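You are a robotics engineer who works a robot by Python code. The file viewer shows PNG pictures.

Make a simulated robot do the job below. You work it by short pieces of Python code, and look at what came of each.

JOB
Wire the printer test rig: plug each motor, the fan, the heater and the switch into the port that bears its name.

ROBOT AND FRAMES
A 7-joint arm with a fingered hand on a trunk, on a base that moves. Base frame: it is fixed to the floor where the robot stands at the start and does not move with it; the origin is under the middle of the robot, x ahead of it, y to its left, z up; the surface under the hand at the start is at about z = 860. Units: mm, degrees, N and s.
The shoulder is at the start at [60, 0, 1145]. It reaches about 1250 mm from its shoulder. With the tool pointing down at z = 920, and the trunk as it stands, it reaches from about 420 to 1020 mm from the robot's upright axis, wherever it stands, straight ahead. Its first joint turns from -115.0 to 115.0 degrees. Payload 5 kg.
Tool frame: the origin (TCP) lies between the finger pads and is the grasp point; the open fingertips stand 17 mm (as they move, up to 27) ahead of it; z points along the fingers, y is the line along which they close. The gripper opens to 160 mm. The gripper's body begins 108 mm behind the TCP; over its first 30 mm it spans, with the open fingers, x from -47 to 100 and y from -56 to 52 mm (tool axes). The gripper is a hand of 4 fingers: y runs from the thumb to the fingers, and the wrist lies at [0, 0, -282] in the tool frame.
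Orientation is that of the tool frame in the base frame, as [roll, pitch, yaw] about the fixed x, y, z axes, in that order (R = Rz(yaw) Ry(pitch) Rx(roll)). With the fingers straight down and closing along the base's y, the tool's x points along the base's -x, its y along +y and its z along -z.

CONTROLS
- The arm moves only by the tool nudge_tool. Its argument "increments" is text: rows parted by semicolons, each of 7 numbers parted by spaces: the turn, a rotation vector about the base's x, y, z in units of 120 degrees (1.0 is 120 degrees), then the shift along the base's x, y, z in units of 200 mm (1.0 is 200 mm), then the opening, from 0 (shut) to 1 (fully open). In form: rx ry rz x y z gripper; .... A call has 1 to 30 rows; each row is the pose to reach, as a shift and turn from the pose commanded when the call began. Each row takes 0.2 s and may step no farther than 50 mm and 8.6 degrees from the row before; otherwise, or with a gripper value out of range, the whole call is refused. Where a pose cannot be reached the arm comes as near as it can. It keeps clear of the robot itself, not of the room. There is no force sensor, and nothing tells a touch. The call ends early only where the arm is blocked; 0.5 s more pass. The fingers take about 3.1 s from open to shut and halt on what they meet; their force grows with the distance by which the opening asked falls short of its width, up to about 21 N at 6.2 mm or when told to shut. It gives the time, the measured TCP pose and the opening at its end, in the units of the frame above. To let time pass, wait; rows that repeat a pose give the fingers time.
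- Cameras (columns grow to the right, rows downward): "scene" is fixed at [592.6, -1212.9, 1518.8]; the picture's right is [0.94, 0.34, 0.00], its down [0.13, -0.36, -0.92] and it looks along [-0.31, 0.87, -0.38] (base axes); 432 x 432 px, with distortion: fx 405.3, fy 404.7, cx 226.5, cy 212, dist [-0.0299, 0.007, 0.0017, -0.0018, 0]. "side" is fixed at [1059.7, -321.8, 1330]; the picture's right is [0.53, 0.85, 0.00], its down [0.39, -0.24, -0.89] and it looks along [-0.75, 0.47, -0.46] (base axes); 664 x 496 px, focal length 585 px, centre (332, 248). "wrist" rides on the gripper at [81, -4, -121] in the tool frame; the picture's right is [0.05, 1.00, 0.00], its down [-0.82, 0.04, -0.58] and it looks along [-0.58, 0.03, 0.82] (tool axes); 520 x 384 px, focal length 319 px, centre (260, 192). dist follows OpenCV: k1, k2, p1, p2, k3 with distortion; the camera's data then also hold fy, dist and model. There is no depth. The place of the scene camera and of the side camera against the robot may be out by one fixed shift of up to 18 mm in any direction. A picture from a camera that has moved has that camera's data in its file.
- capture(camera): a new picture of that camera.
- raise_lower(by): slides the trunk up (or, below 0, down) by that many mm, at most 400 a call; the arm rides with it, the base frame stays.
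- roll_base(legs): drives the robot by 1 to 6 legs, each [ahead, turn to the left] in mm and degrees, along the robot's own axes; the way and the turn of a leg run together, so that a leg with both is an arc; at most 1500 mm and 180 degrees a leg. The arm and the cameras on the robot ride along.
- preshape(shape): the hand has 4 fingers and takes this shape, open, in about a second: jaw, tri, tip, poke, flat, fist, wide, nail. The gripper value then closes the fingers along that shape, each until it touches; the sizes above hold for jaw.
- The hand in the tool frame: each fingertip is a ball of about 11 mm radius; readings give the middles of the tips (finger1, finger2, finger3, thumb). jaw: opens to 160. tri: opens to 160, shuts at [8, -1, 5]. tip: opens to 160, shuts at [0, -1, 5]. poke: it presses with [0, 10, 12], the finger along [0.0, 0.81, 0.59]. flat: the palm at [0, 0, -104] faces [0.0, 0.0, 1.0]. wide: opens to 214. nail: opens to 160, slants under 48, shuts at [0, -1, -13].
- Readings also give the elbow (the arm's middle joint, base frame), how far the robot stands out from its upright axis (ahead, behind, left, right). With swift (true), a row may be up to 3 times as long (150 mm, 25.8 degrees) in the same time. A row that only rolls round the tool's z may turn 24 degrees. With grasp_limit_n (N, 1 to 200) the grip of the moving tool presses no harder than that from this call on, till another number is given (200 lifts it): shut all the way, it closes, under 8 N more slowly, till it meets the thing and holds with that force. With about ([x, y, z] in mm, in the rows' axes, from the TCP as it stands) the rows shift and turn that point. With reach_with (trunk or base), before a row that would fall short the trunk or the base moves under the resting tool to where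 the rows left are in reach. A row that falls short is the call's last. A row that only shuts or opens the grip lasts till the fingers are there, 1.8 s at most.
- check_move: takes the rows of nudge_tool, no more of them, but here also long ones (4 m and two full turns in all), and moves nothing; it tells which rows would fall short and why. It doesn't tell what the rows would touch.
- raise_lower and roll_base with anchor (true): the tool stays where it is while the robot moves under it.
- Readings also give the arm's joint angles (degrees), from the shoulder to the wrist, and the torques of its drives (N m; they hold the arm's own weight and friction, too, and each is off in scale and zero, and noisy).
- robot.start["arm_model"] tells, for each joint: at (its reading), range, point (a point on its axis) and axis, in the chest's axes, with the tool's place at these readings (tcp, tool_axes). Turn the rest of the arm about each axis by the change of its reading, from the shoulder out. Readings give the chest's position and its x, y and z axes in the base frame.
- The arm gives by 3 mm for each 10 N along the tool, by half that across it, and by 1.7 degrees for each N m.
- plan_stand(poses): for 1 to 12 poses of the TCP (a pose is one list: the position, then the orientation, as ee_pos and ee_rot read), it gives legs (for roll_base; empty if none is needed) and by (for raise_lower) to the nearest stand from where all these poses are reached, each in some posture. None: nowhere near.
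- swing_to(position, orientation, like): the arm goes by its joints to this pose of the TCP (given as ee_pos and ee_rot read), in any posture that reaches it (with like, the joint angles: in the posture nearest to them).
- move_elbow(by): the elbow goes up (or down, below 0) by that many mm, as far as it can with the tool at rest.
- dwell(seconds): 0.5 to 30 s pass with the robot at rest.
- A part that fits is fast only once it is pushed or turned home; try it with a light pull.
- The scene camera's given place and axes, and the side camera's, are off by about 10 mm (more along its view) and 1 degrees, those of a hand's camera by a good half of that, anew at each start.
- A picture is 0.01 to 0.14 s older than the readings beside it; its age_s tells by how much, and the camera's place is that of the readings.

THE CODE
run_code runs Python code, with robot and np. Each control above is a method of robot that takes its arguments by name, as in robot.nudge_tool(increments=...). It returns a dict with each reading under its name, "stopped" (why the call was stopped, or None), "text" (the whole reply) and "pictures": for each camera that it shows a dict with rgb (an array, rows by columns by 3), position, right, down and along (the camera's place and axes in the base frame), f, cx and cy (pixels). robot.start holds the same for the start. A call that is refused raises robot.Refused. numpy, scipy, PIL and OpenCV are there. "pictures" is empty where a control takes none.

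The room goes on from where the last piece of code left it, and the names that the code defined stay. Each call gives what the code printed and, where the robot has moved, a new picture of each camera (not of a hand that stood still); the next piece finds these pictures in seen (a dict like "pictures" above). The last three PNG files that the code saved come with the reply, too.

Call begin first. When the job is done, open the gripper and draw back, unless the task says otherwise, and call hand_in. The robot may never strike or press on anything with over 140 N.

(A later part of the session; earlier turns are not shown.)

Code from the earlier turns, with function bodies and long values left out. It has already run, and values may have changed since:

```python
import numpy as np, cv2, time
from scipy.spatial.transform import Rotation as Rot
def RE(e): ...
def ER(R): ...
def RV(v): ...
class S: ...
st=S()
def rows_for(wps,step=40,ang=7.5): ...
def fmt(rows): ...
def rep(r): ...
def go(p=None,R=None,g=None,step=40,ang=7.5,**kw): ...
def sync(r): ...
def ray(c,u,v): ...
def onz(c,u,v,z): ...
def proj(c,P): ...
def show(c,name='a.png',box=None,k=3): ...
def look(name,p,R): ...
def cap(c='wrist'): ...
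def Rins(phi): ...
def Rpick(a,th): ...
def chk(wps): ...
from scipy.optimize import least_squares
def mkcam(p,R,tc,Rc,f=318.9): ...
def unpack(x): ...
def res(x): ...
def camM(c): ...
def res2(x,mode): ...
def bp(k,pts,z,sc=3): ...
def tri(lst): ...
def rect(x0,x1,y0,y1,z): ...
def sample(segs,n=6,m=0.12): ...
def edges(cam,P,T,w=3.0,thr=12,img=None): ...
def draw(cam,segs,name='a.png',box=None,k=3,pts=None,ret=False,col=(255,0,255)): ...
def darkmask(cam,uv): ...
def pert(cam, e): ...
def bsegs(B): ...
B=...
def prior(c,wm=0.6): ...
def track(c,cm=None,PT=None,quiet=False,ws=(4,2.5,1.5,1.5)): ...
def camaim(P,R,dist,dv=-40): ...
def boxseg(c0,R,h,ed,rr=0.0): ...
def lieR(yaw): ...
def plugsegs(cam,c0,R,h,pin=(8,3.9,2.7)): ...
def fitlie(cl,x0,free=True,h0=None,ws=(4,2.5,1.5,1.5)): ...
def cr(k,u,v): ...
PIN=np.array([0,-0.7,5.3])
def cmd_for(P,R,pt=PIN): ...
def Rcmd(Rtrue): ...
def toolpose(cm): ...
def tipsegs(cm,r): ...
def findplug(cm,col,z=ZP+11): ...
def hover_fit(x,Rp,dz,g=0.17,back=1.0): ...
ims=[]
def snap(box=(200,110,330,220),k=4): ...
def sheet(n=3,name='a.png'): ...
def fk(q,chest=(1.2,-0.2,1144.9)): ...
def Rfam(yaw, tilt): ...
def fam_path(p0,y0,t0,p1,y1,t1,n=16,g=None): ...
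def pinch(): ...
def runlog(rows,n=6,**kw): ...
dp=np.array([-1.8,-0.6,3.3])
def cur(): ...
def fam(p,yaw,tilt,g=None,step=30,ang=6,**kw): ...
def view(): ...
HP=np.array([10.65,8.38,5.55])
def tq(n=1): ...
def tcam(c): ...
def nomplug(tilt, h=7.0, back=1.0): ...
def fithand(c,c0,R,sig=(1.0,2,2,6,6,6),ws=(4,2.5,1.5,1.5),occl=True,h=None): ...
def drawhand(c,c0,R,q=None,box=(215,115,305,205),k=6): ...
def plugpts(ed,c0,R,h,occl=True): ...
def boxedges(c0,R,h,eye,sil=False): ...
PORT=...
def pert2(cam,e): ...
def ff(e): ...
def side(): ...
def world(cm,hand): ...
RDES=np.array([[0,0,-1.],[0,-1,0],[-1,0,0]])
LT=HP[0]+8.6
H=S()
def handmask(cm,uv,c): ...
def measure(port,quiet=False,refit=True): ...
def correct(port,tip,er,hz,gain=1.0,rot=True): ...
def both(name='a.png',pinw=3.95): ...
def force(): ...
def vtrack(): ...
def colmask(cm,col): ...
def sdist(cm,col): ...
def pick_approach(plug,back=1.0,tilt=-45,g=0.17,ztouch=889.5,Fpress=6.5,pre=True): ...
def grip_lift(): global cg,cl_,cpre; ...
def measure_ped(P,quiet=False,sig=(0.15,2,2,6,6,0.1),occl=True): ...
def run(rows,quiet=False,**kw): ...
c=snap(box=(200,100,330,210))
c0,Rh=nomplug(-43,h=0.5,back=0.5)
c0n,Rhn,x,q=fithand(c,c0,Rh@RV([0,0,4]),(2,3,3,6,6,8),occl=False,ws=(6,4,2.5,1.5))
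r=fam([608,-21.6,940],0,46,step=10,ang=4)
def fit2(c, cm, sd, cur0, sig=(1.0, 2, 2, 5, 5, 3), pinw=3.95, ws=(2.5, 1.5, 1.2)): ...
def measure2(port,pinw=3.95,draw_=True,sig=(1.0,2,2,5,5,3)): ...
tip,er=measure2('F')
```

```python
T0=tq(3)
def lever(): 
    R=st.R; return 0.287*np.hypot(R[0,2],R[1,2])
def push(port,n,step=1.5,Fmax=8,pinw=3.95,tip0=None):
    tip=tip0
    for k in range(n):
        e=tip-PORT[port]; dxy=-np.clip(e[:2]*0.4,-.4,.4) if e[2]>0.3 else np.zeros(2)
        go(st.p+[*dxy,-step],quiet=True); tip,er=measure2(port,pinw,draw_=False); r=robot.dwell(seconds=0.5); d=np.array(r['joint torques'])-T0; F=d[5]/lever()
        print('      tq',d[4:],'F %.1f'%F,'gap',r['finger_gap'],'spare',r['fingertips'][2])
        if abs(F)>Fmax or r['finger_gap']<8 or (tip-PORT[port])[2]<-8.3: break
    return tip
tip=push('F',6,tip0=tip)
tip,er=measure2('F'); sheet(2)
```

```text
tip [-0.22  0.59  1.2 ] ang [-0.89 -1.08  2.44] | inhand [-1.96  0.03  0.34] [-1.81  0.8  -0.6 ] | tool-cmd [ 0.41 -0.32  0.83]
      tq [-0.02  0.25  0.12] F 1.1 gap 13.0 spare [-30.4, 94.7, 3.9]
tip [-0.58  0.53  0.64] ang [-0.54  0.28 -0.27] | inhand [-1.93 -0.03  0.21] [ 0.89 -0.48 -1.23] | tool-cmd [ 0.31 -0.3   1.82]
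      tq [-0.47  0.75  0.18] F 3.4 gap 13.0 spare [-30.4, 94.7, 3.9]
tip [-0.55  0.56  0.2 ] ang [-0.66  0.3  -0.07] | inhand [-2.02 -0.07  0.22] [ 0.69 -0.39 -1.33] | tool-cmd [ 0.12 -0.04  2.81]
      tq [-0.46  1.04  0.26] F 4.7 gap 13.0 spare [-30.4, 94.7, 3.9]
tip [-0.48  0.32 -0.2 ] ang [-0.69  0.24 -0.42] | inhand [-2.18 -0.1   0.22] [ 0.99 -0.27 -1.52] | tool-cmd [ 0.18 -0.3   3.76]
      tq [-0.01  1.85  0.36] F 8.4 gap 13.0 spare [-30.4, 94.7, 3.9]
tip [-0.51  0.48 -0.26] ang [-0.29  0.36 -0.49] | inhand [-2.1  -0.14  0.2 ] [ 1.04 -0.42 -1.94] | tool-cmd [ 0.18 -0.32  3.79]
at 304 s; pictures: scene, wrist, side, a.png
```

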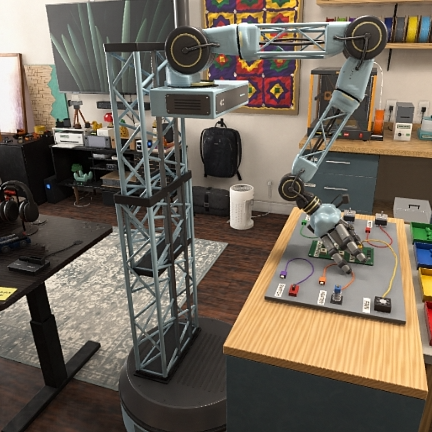

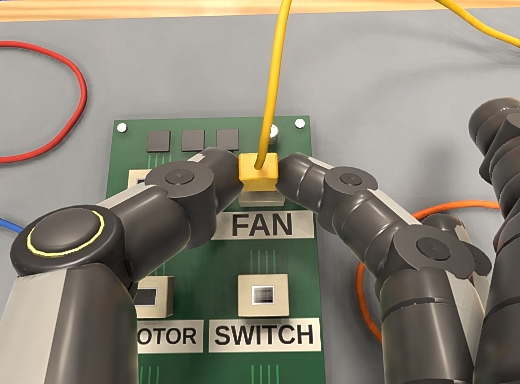

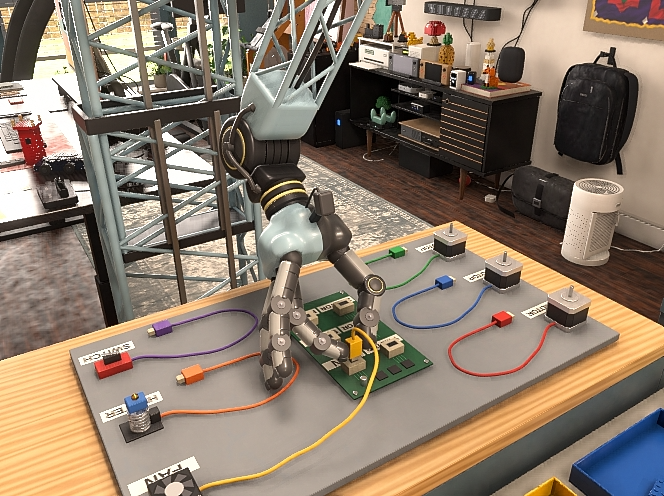

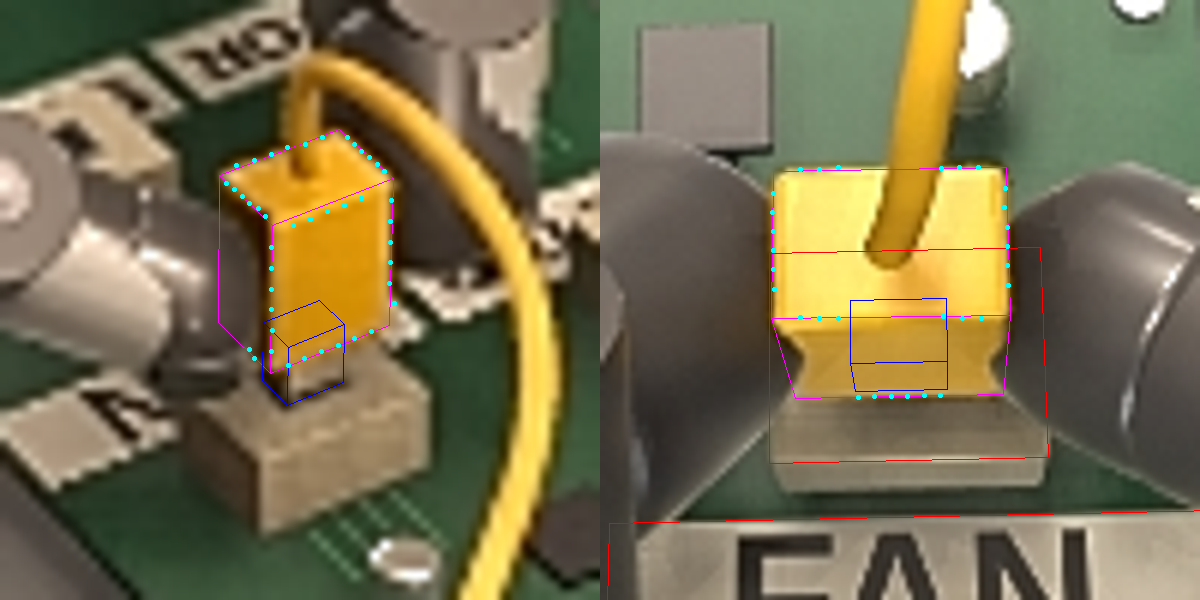

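```python
def spare():
    p_,R_=toolpose(H.cm); return p_+R_@np.array(st.last['fingertips'][2])
print('spare',spare())
go(st.p+[0,0,6],quiet=True); tip,er=measure2('F',draw_=False)
want=np.array([-3.6,3.5,0])
correct('F',tip,er-want,2.5); tip,er=measure2('F',draw_=False); print('spare',spare())
correct('F',tip,er,1.5,rot=False,gain=0.8); tip,er=measure2('F',draw_=False); T0=tq(3)
tip=push('F',4,step=1.3,Fmax=4,tip0=tip); print('spare',spare())
tip,er=measure2('F'); sheet(2)
```

```text
spare [ 583.71 -114.41  886.62]
tip [ 0.42 -0.06  2.72] ang [ 0.51  0.61 -0.35] | inhand [-1.82 -0.06  0.18] [ 0.95 -0.73 -1.84] | tool-cmd [ 1.16 -1.07  1.01]
tip [-1.    0.19  2.07] ang [-3.52  3.68  0.77] | inhand [-1.85 -0.14  0.16] [-0.01 -0.89 -1.84] | tool-cmd [ 0.19 -0.98  0.56]
spare [ 583.46 -115.05  895.57]
tip [0.04 0.5  1.81] ang [-3.83  3.92  0.49] | inhand [-1.67 -0.05  0.12] [ 0.28 -1.18 -1.63] | tool-cmd [ 0.47 -0.3   0.91]
tip [-0.44  0.37  0.64] ang [-3.52  3.88  0.47] | inhand [-1.81 -0.08  0.14] [ 0.28 -1.12 -1.87] | tool-cmd [ 0.01 -0.39  0.91]
      tq [-0.33  0.05 -0.06] F 0.2 gap 13.0 spare [-30.4, 94.7, 3.9]
tip [-0.39 -0.16 -0.34] ang [-5.23  6.09  1.47] | inhand [-1.79  0.16  0.24] [-0.78 -3.21 -0.31] | tool-cmd [0.71 0.07 1.12]
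      tq [-0.29  0.02  0.01] F 0.1 gap 13.0 spare [-30.4, 94.7, 3.9]
tip [-0.7  0.3 -1.1] ang [-3.98  5.76  1.39] | inhand [-2.02 -0.04  0.27] [-0.72 -2.95 -1.35] | tool-cmd [ 0.31 -0.12  1.49]
      tq [-0.36  0.48 -0.1 ] F 2.3 gap 13.0 spare [-30.4, 94.7, 3.9]
tip [-0.62  0.17 -1.68] ang [-3.91  4.82  0.64] | inhand [-1.92  0.    0.19] [ 0.09 -2.08 -1.54] | tool-cmd [ 0.   -0.23  2.34]
      tq [-0.2   0.68 -0.17] F 3.2 gap 13.1 spare [-30.4, 94.7, 3.9]
spare [ 584.29 -114.84  891.8 ]
tip [-0.63  0.19 -1.74] ang [-3.9   4.93  0.4 ] | inhand [-1.87  0.    0.17] [ 0.33 -2.17 -1.58] | tool-cmd [ 0.02 -0.21  2.33]
at 316 s; pictures: scene, wrist, side, a.png
```

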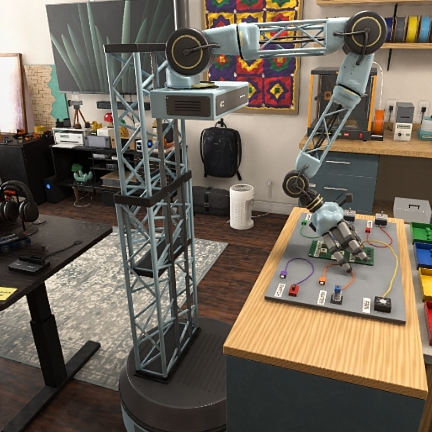

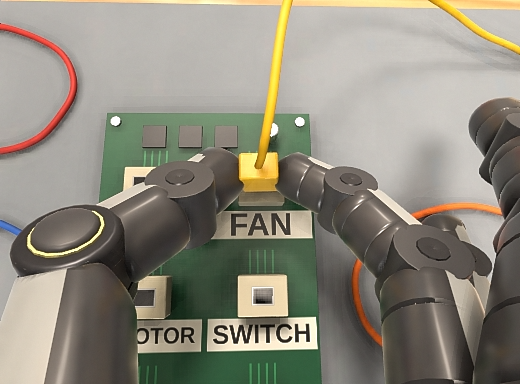

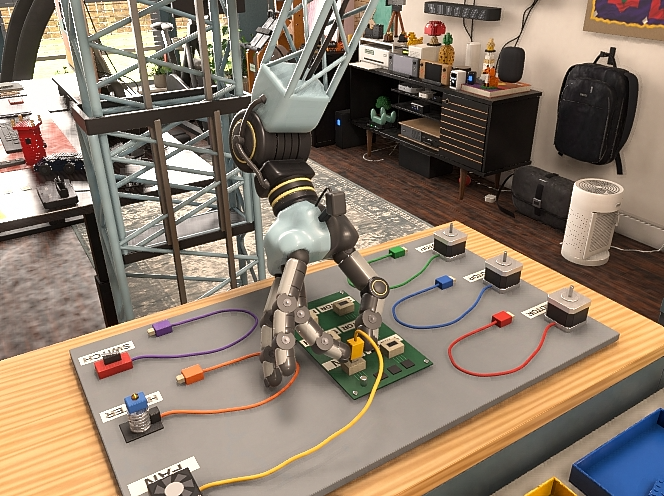

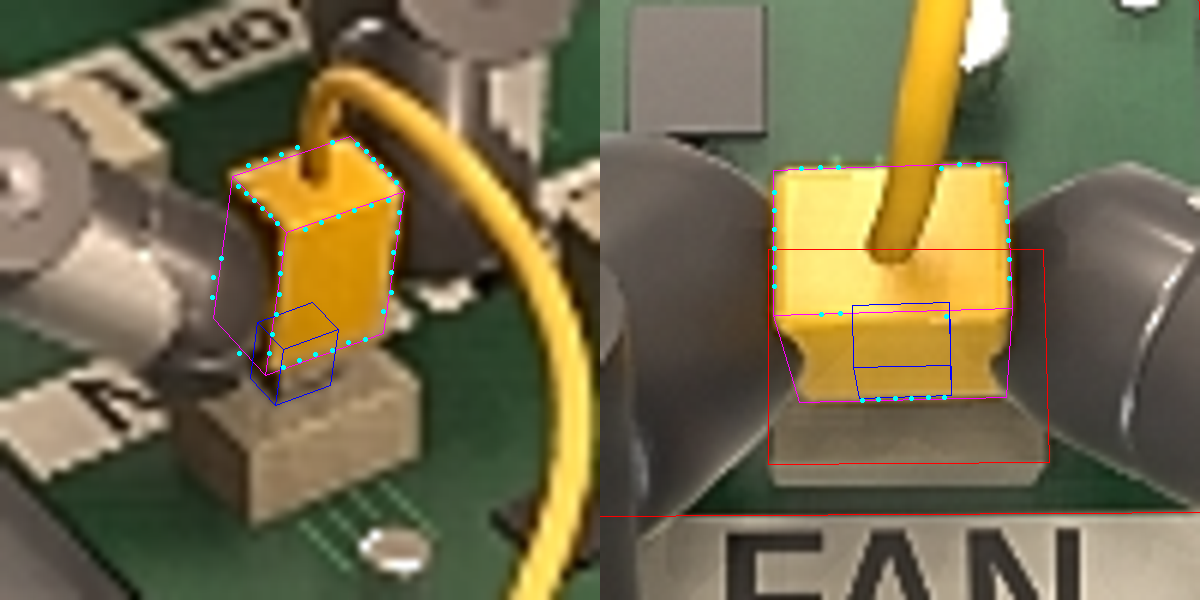

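```python
def about_pinch(rv,d=(0,0,0),**kw):
    P=st.p+st.R@PIN; Rn=RV(rv)@st.R; return go(P+np.array(d)-Rn@PIN,Rn,step=2,ang=1.5,quiet=True,**kw)
def status(port,pinw=3.95,draw_=False):
    tip,er=measure2(port,pinw,draw_=draw_); r=robot.dwell(seconds=0.5); d=np.array(r['joint torques'])-T0
    print('      tq',d[4:],'F %.1f'%(d[5]/lever()),'gap',r['finger_gap'],'spare z %.1f'%spare()[2]); return tip,er,d[5]/lever()
go(g=0.04,grasp_limit_n=5,quiet=True)
for k in range(3):
    about_pinch([0,0,0],[-0.9,-0.7,-0.2]); tip,er,F=status('F')
    if (tip-PORT['F'])[2]>-0.8 or abs(er[:2]).max()<1.2: break
status('F',draw_=True); sheet(2)
```

```text
tip [-0.51  0.42 -1.87] ang [-1.74  2.57 -0.12] | inhand [-2.54 -0.26  0.2 ] [ 0.94  0.14 -3.66] | tool-cmd [ 0.26 -0.33  1.84]
      tq [-0.08  0.96 -0.04] F 4.5 gap 13.4 spare z 891.6
tip [-0.37  0.36 -1.87] ang [-0.12 -0.44  0.48] | inhand [-2.99 -0.3   0.38] [ 0.43  3.19 -5.16] | tool-cmd [ 0.45 -0.33  1.62]
      tq [-0.14  0.84  0.1 ] F 3.9 gap 13.4 spare z 892.2
tip [-0.36  0.45 -1.87] ang [ 0.02 -0.54  0.12] | inhand [-3.   -0.32  0.38] [ 0.81  3.25 -5.34] | tool-cmd [ 0.42 -0.31  1.61]
      tq [-0.19  0.8  -0.13] F 3.8 gap 13.4 spare z 892.2
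at 321 s; pictures: scene, wrist, side, a.png
```

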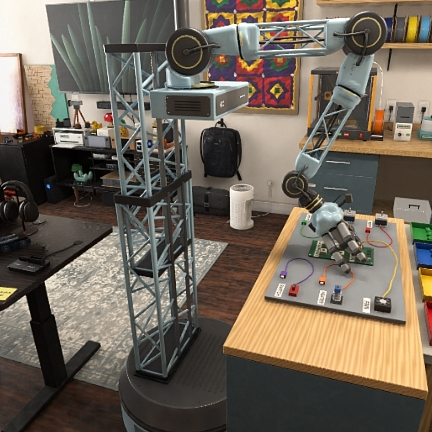

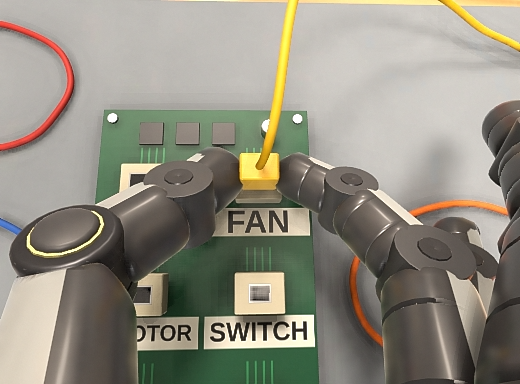

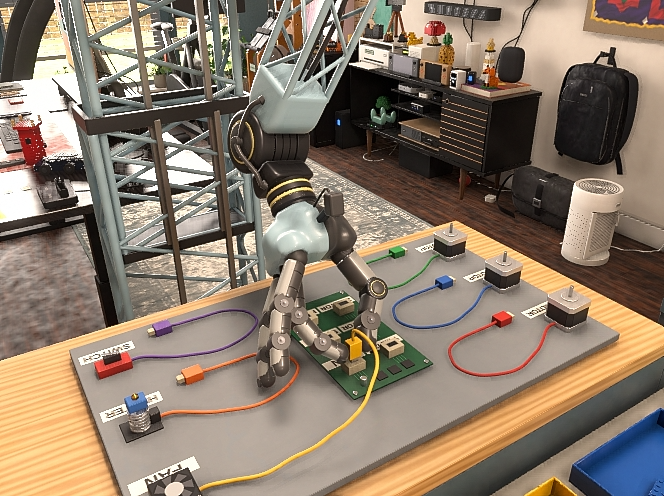

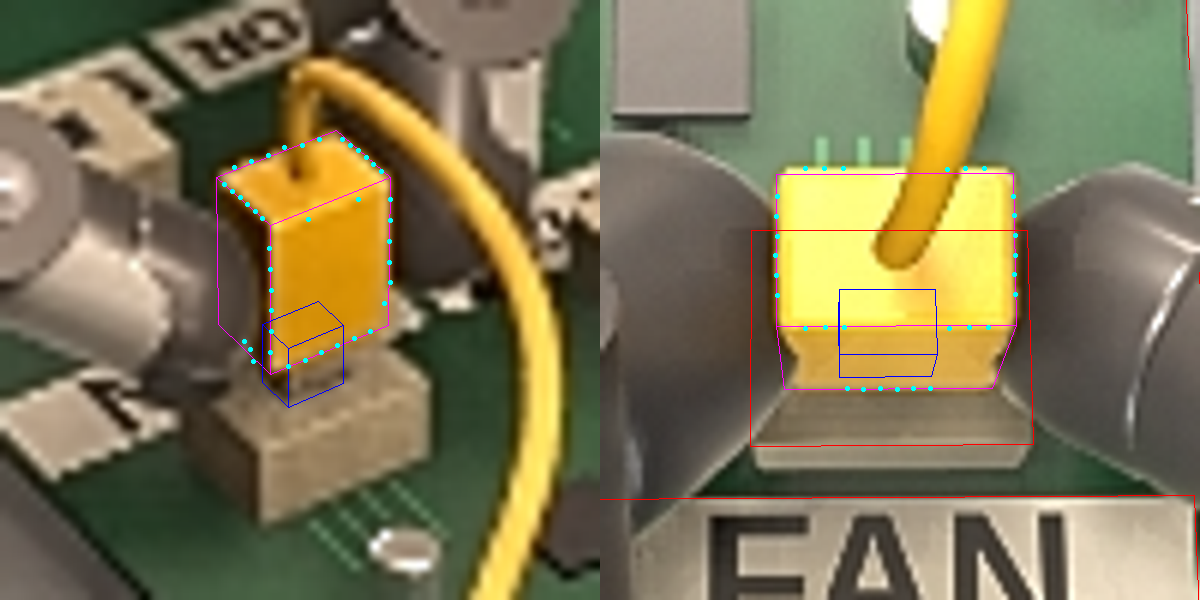

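```python
go(g=0.03,grasp_limit_n=20,quiet=True); status('F')
for k in range(4):
    about_pinch([-0.5,0.8,0],[0,0,-1.0]); tip,er,F=status('F')
    if F>11 or (tip-PORT['F'])[2]<-8: break
status('F',draw_=True); sheet(2)
```

```text
tip [-0.38  0.16 -1.82] ang [ 1.21 -1.22  1.64] | inhand [-3.51 -0.09  0.82] [-0.79  4.06 -6.37] | tool-cmd [ 0.59 -0.81  1.1 ]
      tq [-0.02  0.77 -0.07] F 3.6 gap 13.6 spare z 889.6
tip [-0.26 -0.23 -1.98] ang [ 0.25 -0.46  1.81] | inhand [-3.35  0.08  0.85] [-0.94  4.02 -6.35] | tool-cmd [ 0.97 -0.69  2.1 ]
      tq [0.32 0.97 0.22] F 4.6 gap 13.6 spare z 891.8
tip [-0.38 -0.23 -2.24] ang [-0.01  0.38  1.67] | inhand [-3.4   0.13  0.79] [-0.83  3.9  -6.39] | tool-cmd [ 1.04 -0.58  2.78]
      tq [0.04 1.55 0.01] F 7.5 gap 13.6 spare z 892.4
tip [-0.32 -0.21 -2.66] ang [-0.35  0.15  1.55] | inhand [-3.42  0.12  0.9 ] [-0.63  4.99 -6.37] | tool-cmd [ 1.1  -0.48  3.35]
      tq [0.04 1.6  0.  ] F 7.8 gap 13.6 spare z 892.9
tip [-0.39 -0.17 -3.08] ang [-0.93 -0.21  0.7 ] | inhand [-3.44  0.13  0.74] [ 0.4   5.99 -6.52] | tool-cmd [ 0.73 -0.26  3.94]
      tq [-0.06  1.88 -0.1 ] F 9.3 gap 13.6 spare z 893.9
tip [-0.42  0.11 -3.08] ang [-0.37 -0.14  0.49] | inhand [-3.46  0.03  0.78] [ 0.58  5.92 -7.1 ] | tool-cmd [ 0.75 -0.27  3.93]
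      tq [0.   1.85 0.01] F 9.2 gap 13.6 spare z 894.0
at 330 s; pictures: scene, wrist, side, a.png
```

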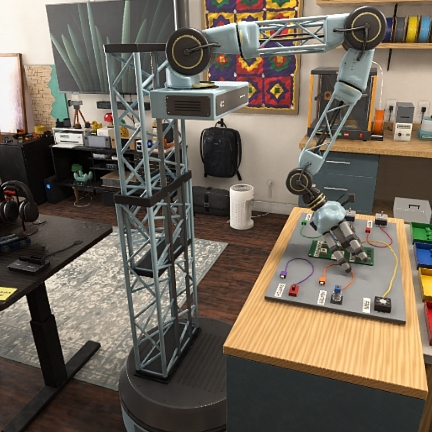

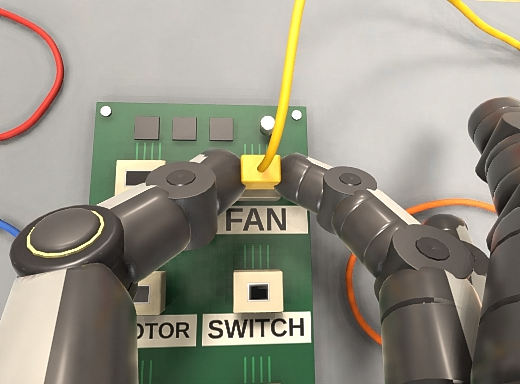

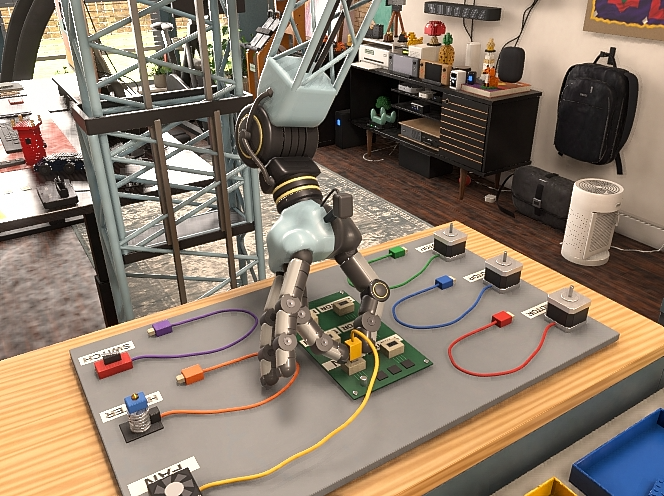

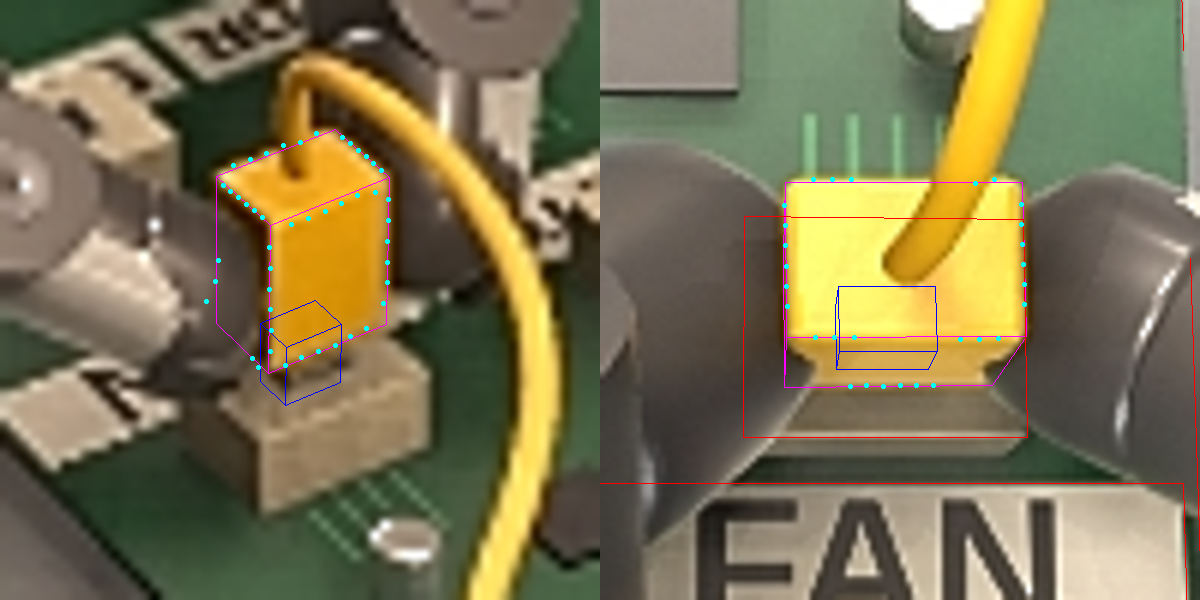

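```python
for k in range(6):
    about_pinch([0,0,0],[0,0,-1.3]); tip,er,F=status('F')
    if F>19 or (tip-PORT['F'])[2]<-8.2: break
status('F',draw_=True); sheet(2)
```

```text
tip [-0.42 -0.14 -3.94] ang [-0.95 -0.09  1.19] | inhand [-3.66  0.21  0.92] [-0.13  5.82 -6.45] | tool-cmd [ 0.89 -0.17  4.11]
      tq [-0.19  2.22  0.07] F 11.0 gap 13.5 spare z 892.5
tip [-0.37 -0.15 -5.79] ang [-0.83 -0.45  1.09] | inhand [-3.88  0.22  0.98] [-0.06  6.25 -6.51] | tool-cmd [ 0.85 -0.24  3.35]
      tq [-0.36  1.99 -0.05] F 9.9 gap 13.5 spare z 890.1
tip [-0.45 -0.06 -6.38] ang [-0.89  0.11  0.81] | inhand [-3.85  0.21  1.04] [ 0.21  5.7  -6.51] | tool-cmd [ 1.03 -0.12  4.09]
      tq [-0.61  1.82  0.01] F 9.0 gap 13.5 spare z 889.6
tip [-0.45  0.32 -7.98] ang [-0.2   0.33  0.62] | inhand [-3.72  0.1   1.01] [ 0.34  5.46 -7.29] | tool-cmd [ 1.09 -0.07  3.93]
      tq [-0.74  1.9  -0.05] F 9.4 gap 13.5 spare z 888.3
tip [-0.35 -0.1  -8.05] ang [-0.93  0.09  0.86] | inhand [-3.74  0.27  1.06] [ 0.16  5.73 -6.57] | tool-cmd [ 1.15 -0.09  5.11]
      tq [-0.7   2.13  0.1 ] F 10.6 gap 13.5 spare z 888.2
tip [-0.47  0.77 -8.34] ang [1.21 0.47 0.01] | inhand [-3.92  0.    1.06] [ 0.88  5.12 -8.72] | tool-cmd [ 1.14 -0.21  5.96]
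      tq [-1.12  3.2  -0.03] F 15.9 gap 13.6 spare z 887.6
tip [-0.5   0.67 -8.32] ang [1.03 0.58 0.22] | inhand [-3.93  0.04  1.04] [ 0.68  5.02 -8.51] | tool-cmd [ 1.13 -0.23  5.97]
      tq [-1.11  3.17 -0.11] F 15.7 gap 13.6 spare z 887.6
at 340 s; pictures: scene, wrist, side, a.png
```

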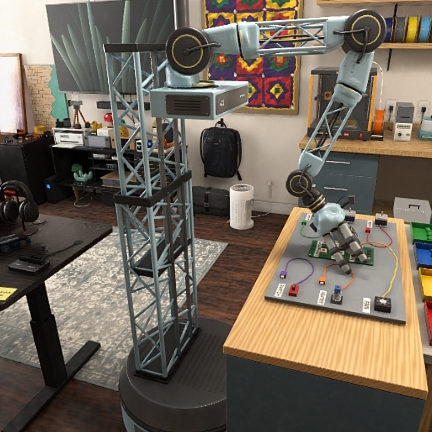

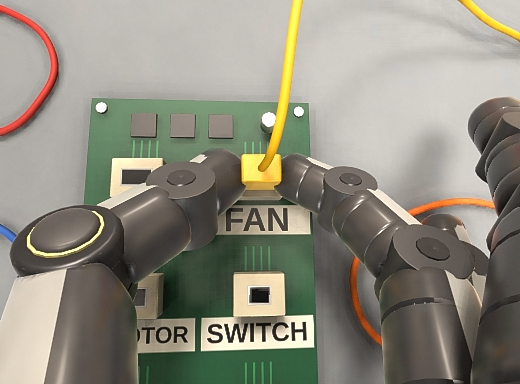

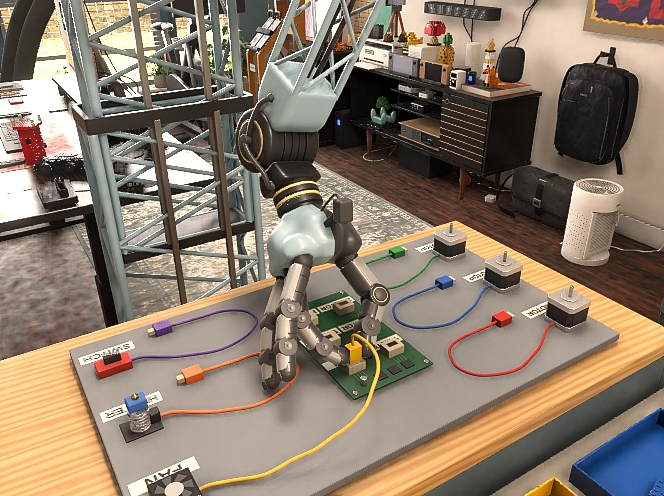

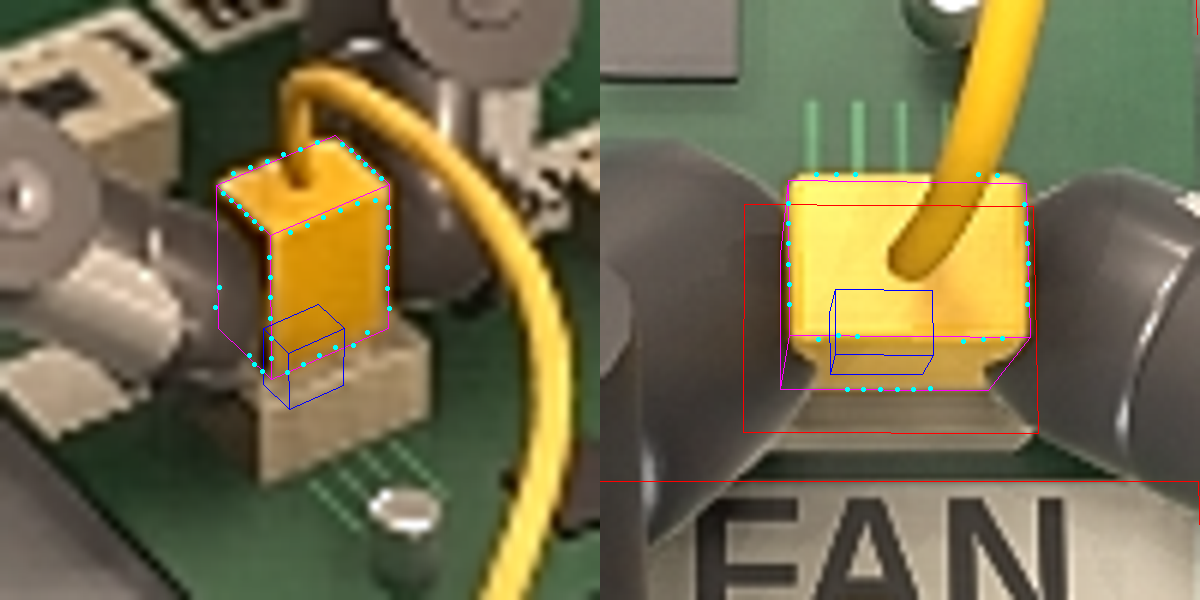

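```python
def seated(port): return PORT[port]+[0,0,HP[0]],RDES
def sethand_from_world(cw,Rw):
    c=cap(); cm=track(c,quiet=True); p_,R_=toolpose(cm); H.cur=(R_.T@(cw-p_),R_.T@Rw); H.cm=cm; return p_,R_
cw0=H.cw.copy()
about_pinch([0,0,0],[0,0,5]); go(g=0.14,quiet=True); about_pinch([0,0,0],[0,0,5]); robot.dwell(seconds=0.5)
p_,R_=sethand_from_world(np.r_[PORT['F'][:2],cw0[2]],RDES); print('pinch rel port',p_+R_@PIN-PORT['F'])
tip,er=measure2('F'); 
off=H.cw-(p_+R_@PIN); about_pinch([0,0,0],[off[0],off[1],0]); T0=tq(3)
go(g=0.03,grasp_limit_n=20,quiet=True); robot.dwell(seconds=0.5); sethand_from_world(np.r_[PORT['F'][:2],cw0[2]],RDES)
for k in range(7):
    about_pinch([0,0,0],[0,0,-1.5]); tip,er,F=status('F')
    if F>17: break
status('F',draw_=True); sheet(2)
```

```text
pinch rel port [-2.09  0.5  13.13]
tip [-0.22  0.18 -8.05] ang [0.4  0.14 0.41] | inhand [ 0.26  0.37 -0.93] [ 0.54  5.93 -7.77] | tool-cmd [-0.26  0.35  0.58]
tip [-0.25 -0.21 -7.88] ang [ 0.06 -0.54  3.29] | inhand [-0.53 -0.22  2.49] [-2.25  6.62 -7.37] | tool-cmd [ 0.87 -0.13  1.17]
      tq [-0.01  0.79 -0.03] F 3.9 gap 14.2 spare z 892.0
tip [-0.37 -0.55 -7.85] ang [-0.63 -0.15  2.73] | inhand [-0.97  0.07  2.72] [-1.7   6.19 -6.67] | tool-cmd [ 1.06 -0.    2.2 ]
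      tq [-0.36  1.62 -0.  ] F 8.1 gap 14.3 spare z 891.4
tip [-0.19 -0.57 -7.87] ang [-0.76 -0.92  3.19] | inhand [-1.19  0.09  2.65] [-2.11  6.76 -6.51] | tool-cmd [0.88 0.01 3.46]
      tq [-0.6   2.59 -0.02] F 12.9 gap 14.4 spare z 891.1
tip [-0.3  -0.66 -7.88] ang [-1.04 -0.24  2.17] | inhand [-1.38  0.16  2.6 ] [-1.13  5.96 -6.31] | tool-cmd [0.92 0.07 4.76]
      tq [-0.48  3.28  0.18] F 16.3 gap 14.4 spare z 890.9
tip [-0.26 -0.64 -7.89] ang [-1.03 -0.52  2.45] | inhand [-1.57  0.26  2.77] [-1.39  6.2  -6.37] | tool-cmd [1.01 0.16 6.04]
      tq [-0.79  3.87  0.02] F 19.2 gap 14.5 spare z 890.8
tip [-0.4  -0.67 -7.89] ang [-1.04  0.17  2.41] | inhand [-1.56  0.26  2.73] [-1.39  5.54 -6.35] | tool-cmd [1.07 0.13 6.05]
      tq [-0.67  3.83  0.01] F 19.0 gap 14.5 spare z 890.8
at 356 s; pictures: scene, wrist, side, a.png
```

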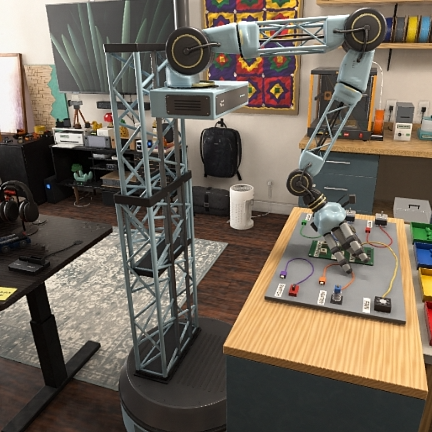

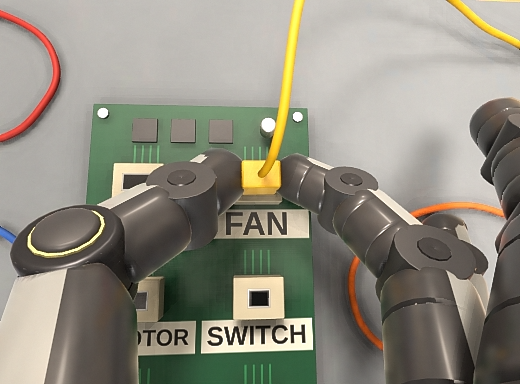

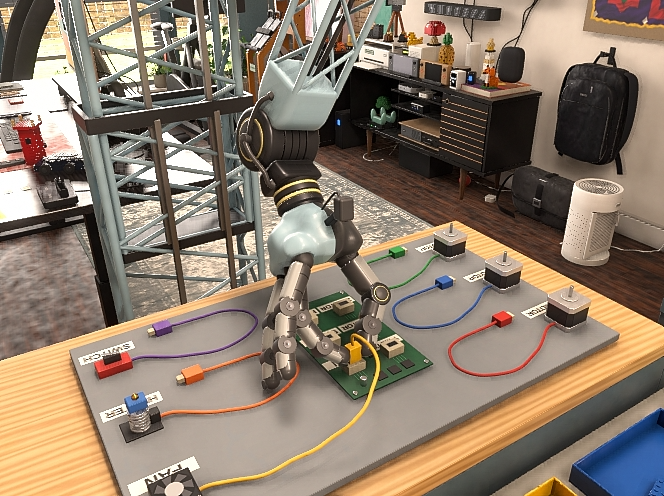

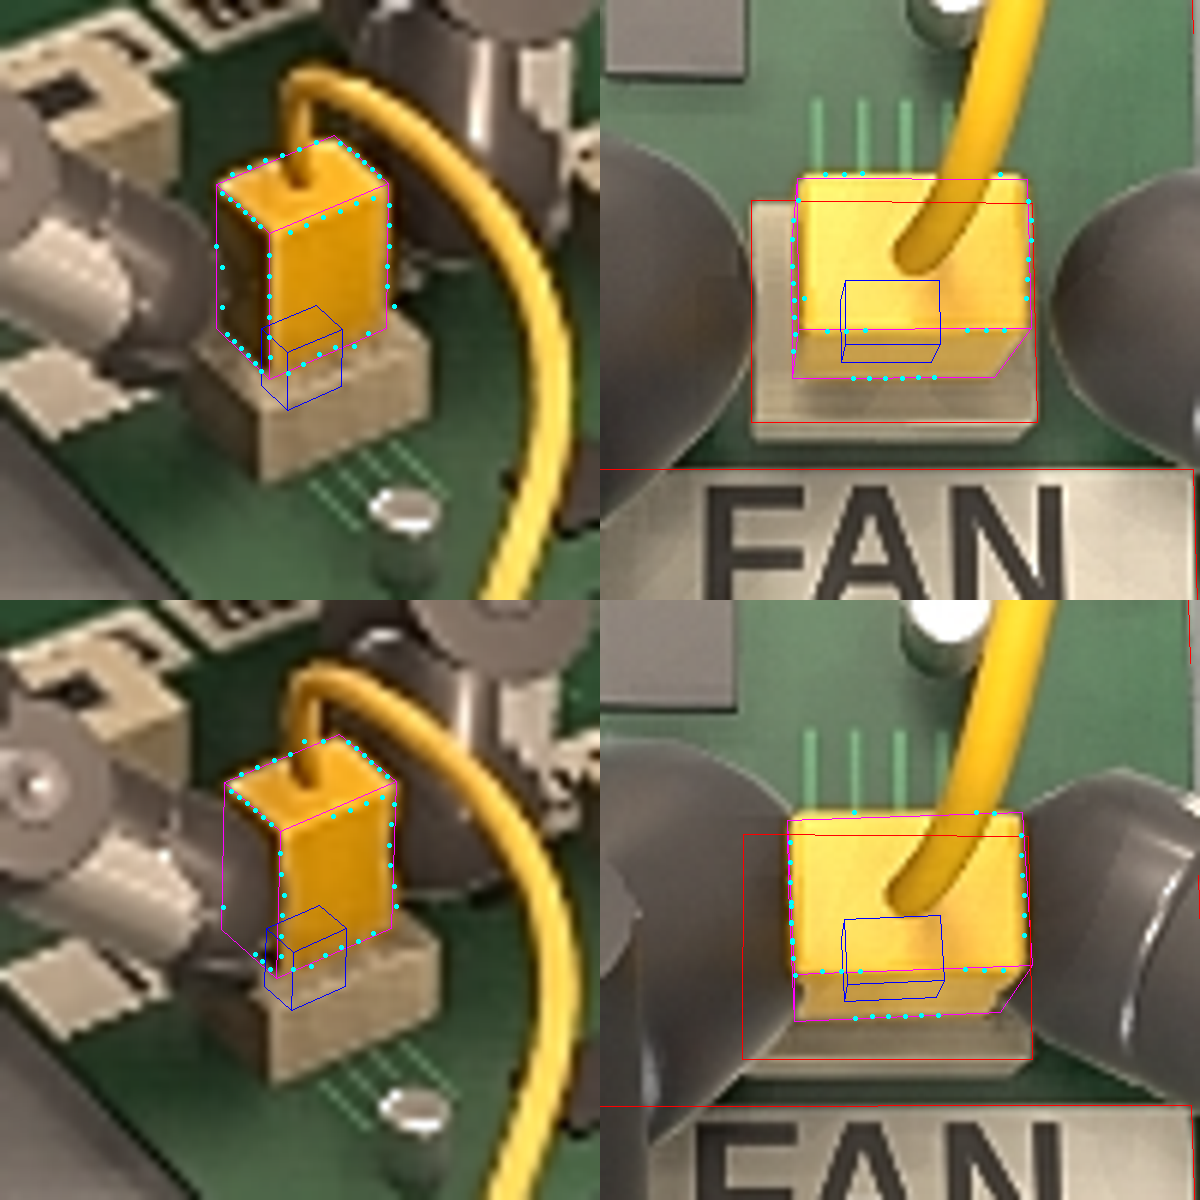

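```python
about_pinch([0,0,0],[0,0,5.5]); status('F')
about_pinch([0,0,0],[0,0,1.5]); tip,er,F=status('F')
if F>-1.5: about_pinch([0,0,0],[0,0,1.0]); tip,er,F=status('F')
about_pinch([0,0,0],[0,0,-1.5]); go(g=0.15,quiet=True)
go(st.p+np.array([-22,0,22]),step=6,quiet=True); go(st.p+np.array([-25,0,35]),step=15)
sd=side(); u,v=proj(sd,PORT['F']).astype(int); draw(sd,[],box=(u-50,v-55,u+50,v+25),k=10)
```

```text
tip [-0.86 -0.59 -7.87] ang [-0.3   2.28  4.36] | inhand [-0.81  0.01  2.4 ] [-3.46  3.87 -6.9 ] | tool-cmd [ 1.08 -0.17  1.37]
      tq [ 0.84  0.93 -0.02] F 4.6 gap 14.4 spare z 891.6
tip [-0.47 -0.7  -7.83] ang [-0.57  0.89  3.89] | inhand [-0.62  0.11  2.32] [-2.92  5.31 -6.69] | tool-cmd [ 0.95 -0.09  0.11]
      tq [0.35 0.27 0.03] F 1.3 gap 14.4 spare z 891.9
tip [-0.63 -1.25 -7.57] ang [-0.88  2.02  5.52] | inhand [-0.45  0.19  2.58] [-4.55  4.34 -6.2 ] | tool-cmd [ 1.44 -0.4  -0.51]
      tq [ 1.02 -1.12  0.07] F -5.6 gap 14.1 spare z 892.2
t 365.9 pos [559.4, -24.5, 967.6] rot [176.4, -44.4, 0.2] gap 24.2 stop None q [-13.3, 74.6, -11.2, 136.2, 2.8, -73.2, 103.9]
at 366 s; pictures: scene, wrist, side, a.png
```

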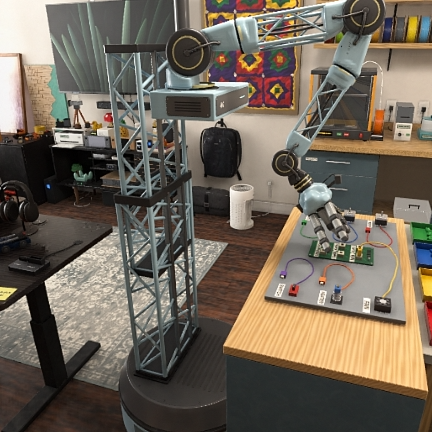

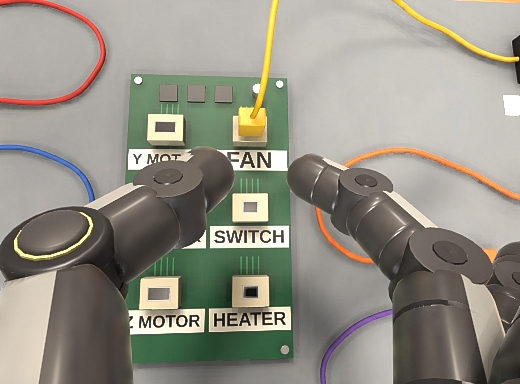

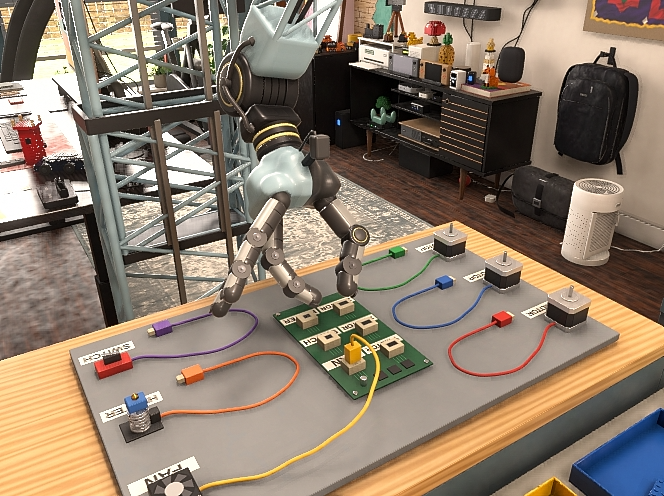

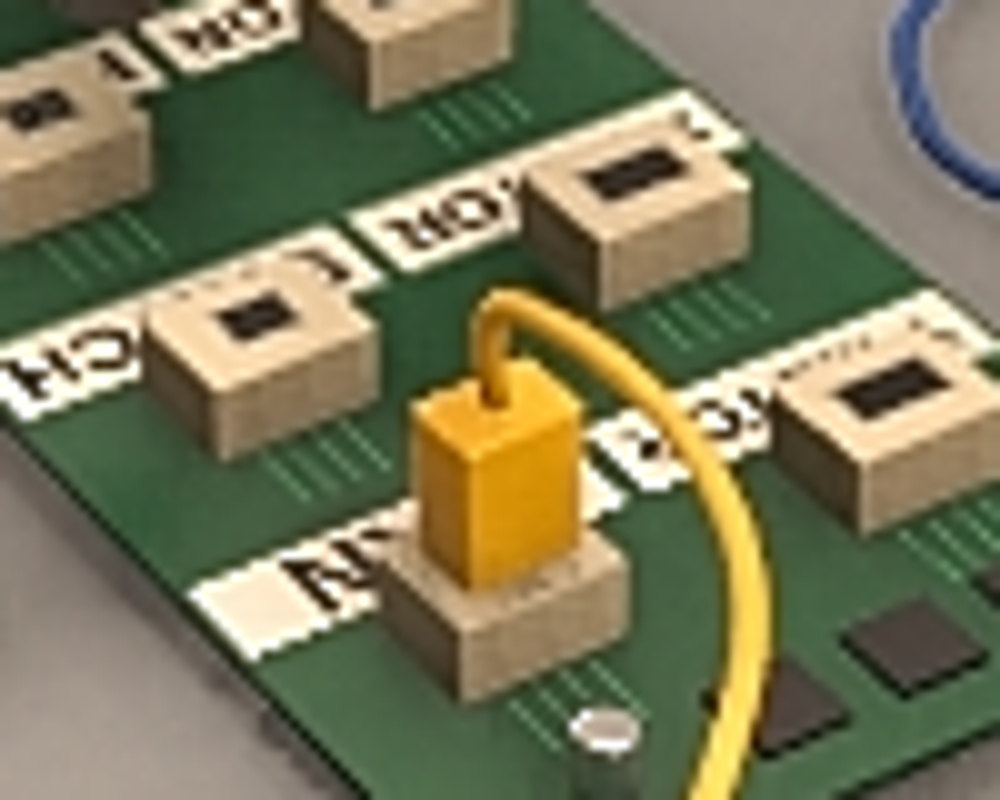

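```python
go(st.p+[0,0,25],g=0.5,quiet=True)
fam([560,150,1000],-45,10,quiet=True)
fam([575,200,990],-90,10); va=view()
fam([460,200,990],-90,10); vb=view()
fam([560,190,985],-90,-25); vc=view()
for nm,v in (('a',va),('b',vb),('c',vc)):
    print([(col,findplug(v,col)) for col in ('green','blue','red')]); show(v,nm+'.png',k=2.5)
```

```text
t 371.2 pos [574.2, 201.4, 994.6] rot [179.7, -10.2, -90.0] gap 79.8 stop None q [-55.7, 66.6, -35.9, 111.4, 62.5, 28.2, 156.8]
t 373.0 pos [460.9, 198.9, 995.6] rot [179.9, -10.0, -89.9] gap 79.8 stop None q [-54.6, 59.8, -24.5, 125.4, 73.6, 14.0, 146.5]
t 375.1 pos [558.9, 187.9, 989.5] rot [179.7, 24.9, -89.9] gap 79.8 stop None q [-24.7, 61.7, -18.4, 119.3, 99.3, 40.5, 97.3]
[('green', [(array([403.92, 204.73, 884.8 ]), np.int32(622))]), ('blue', [(array([518.64, 203.43, 884.8 ]), np.int32(681))]), ('red', [(array([632.64, 203.17, 884.8 ]), np.int32(779))])]
[('green', [(array([403.57, 203.21, 884.8 ]), np.int32(649))]), ('blue', [(array([517.46, 203.43, 884.8 ]), np.int32(709))]), ('red', [(array([631.13, 203.32, 884.8 ]), np.int32(869))])]
[('green', [(array([406.61, 203.35, 884.8 ]), np.int32(1048))]), ('blue', [(array([519.45, 203.17, 884.8 ]), np.int32(897))]), ('red', [(array([633.  , 201.78, 884.8 ]), np.int32(1145))])]
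at 376 s; pictures: scene, wrist, side, a.png, b.png, c.png
```

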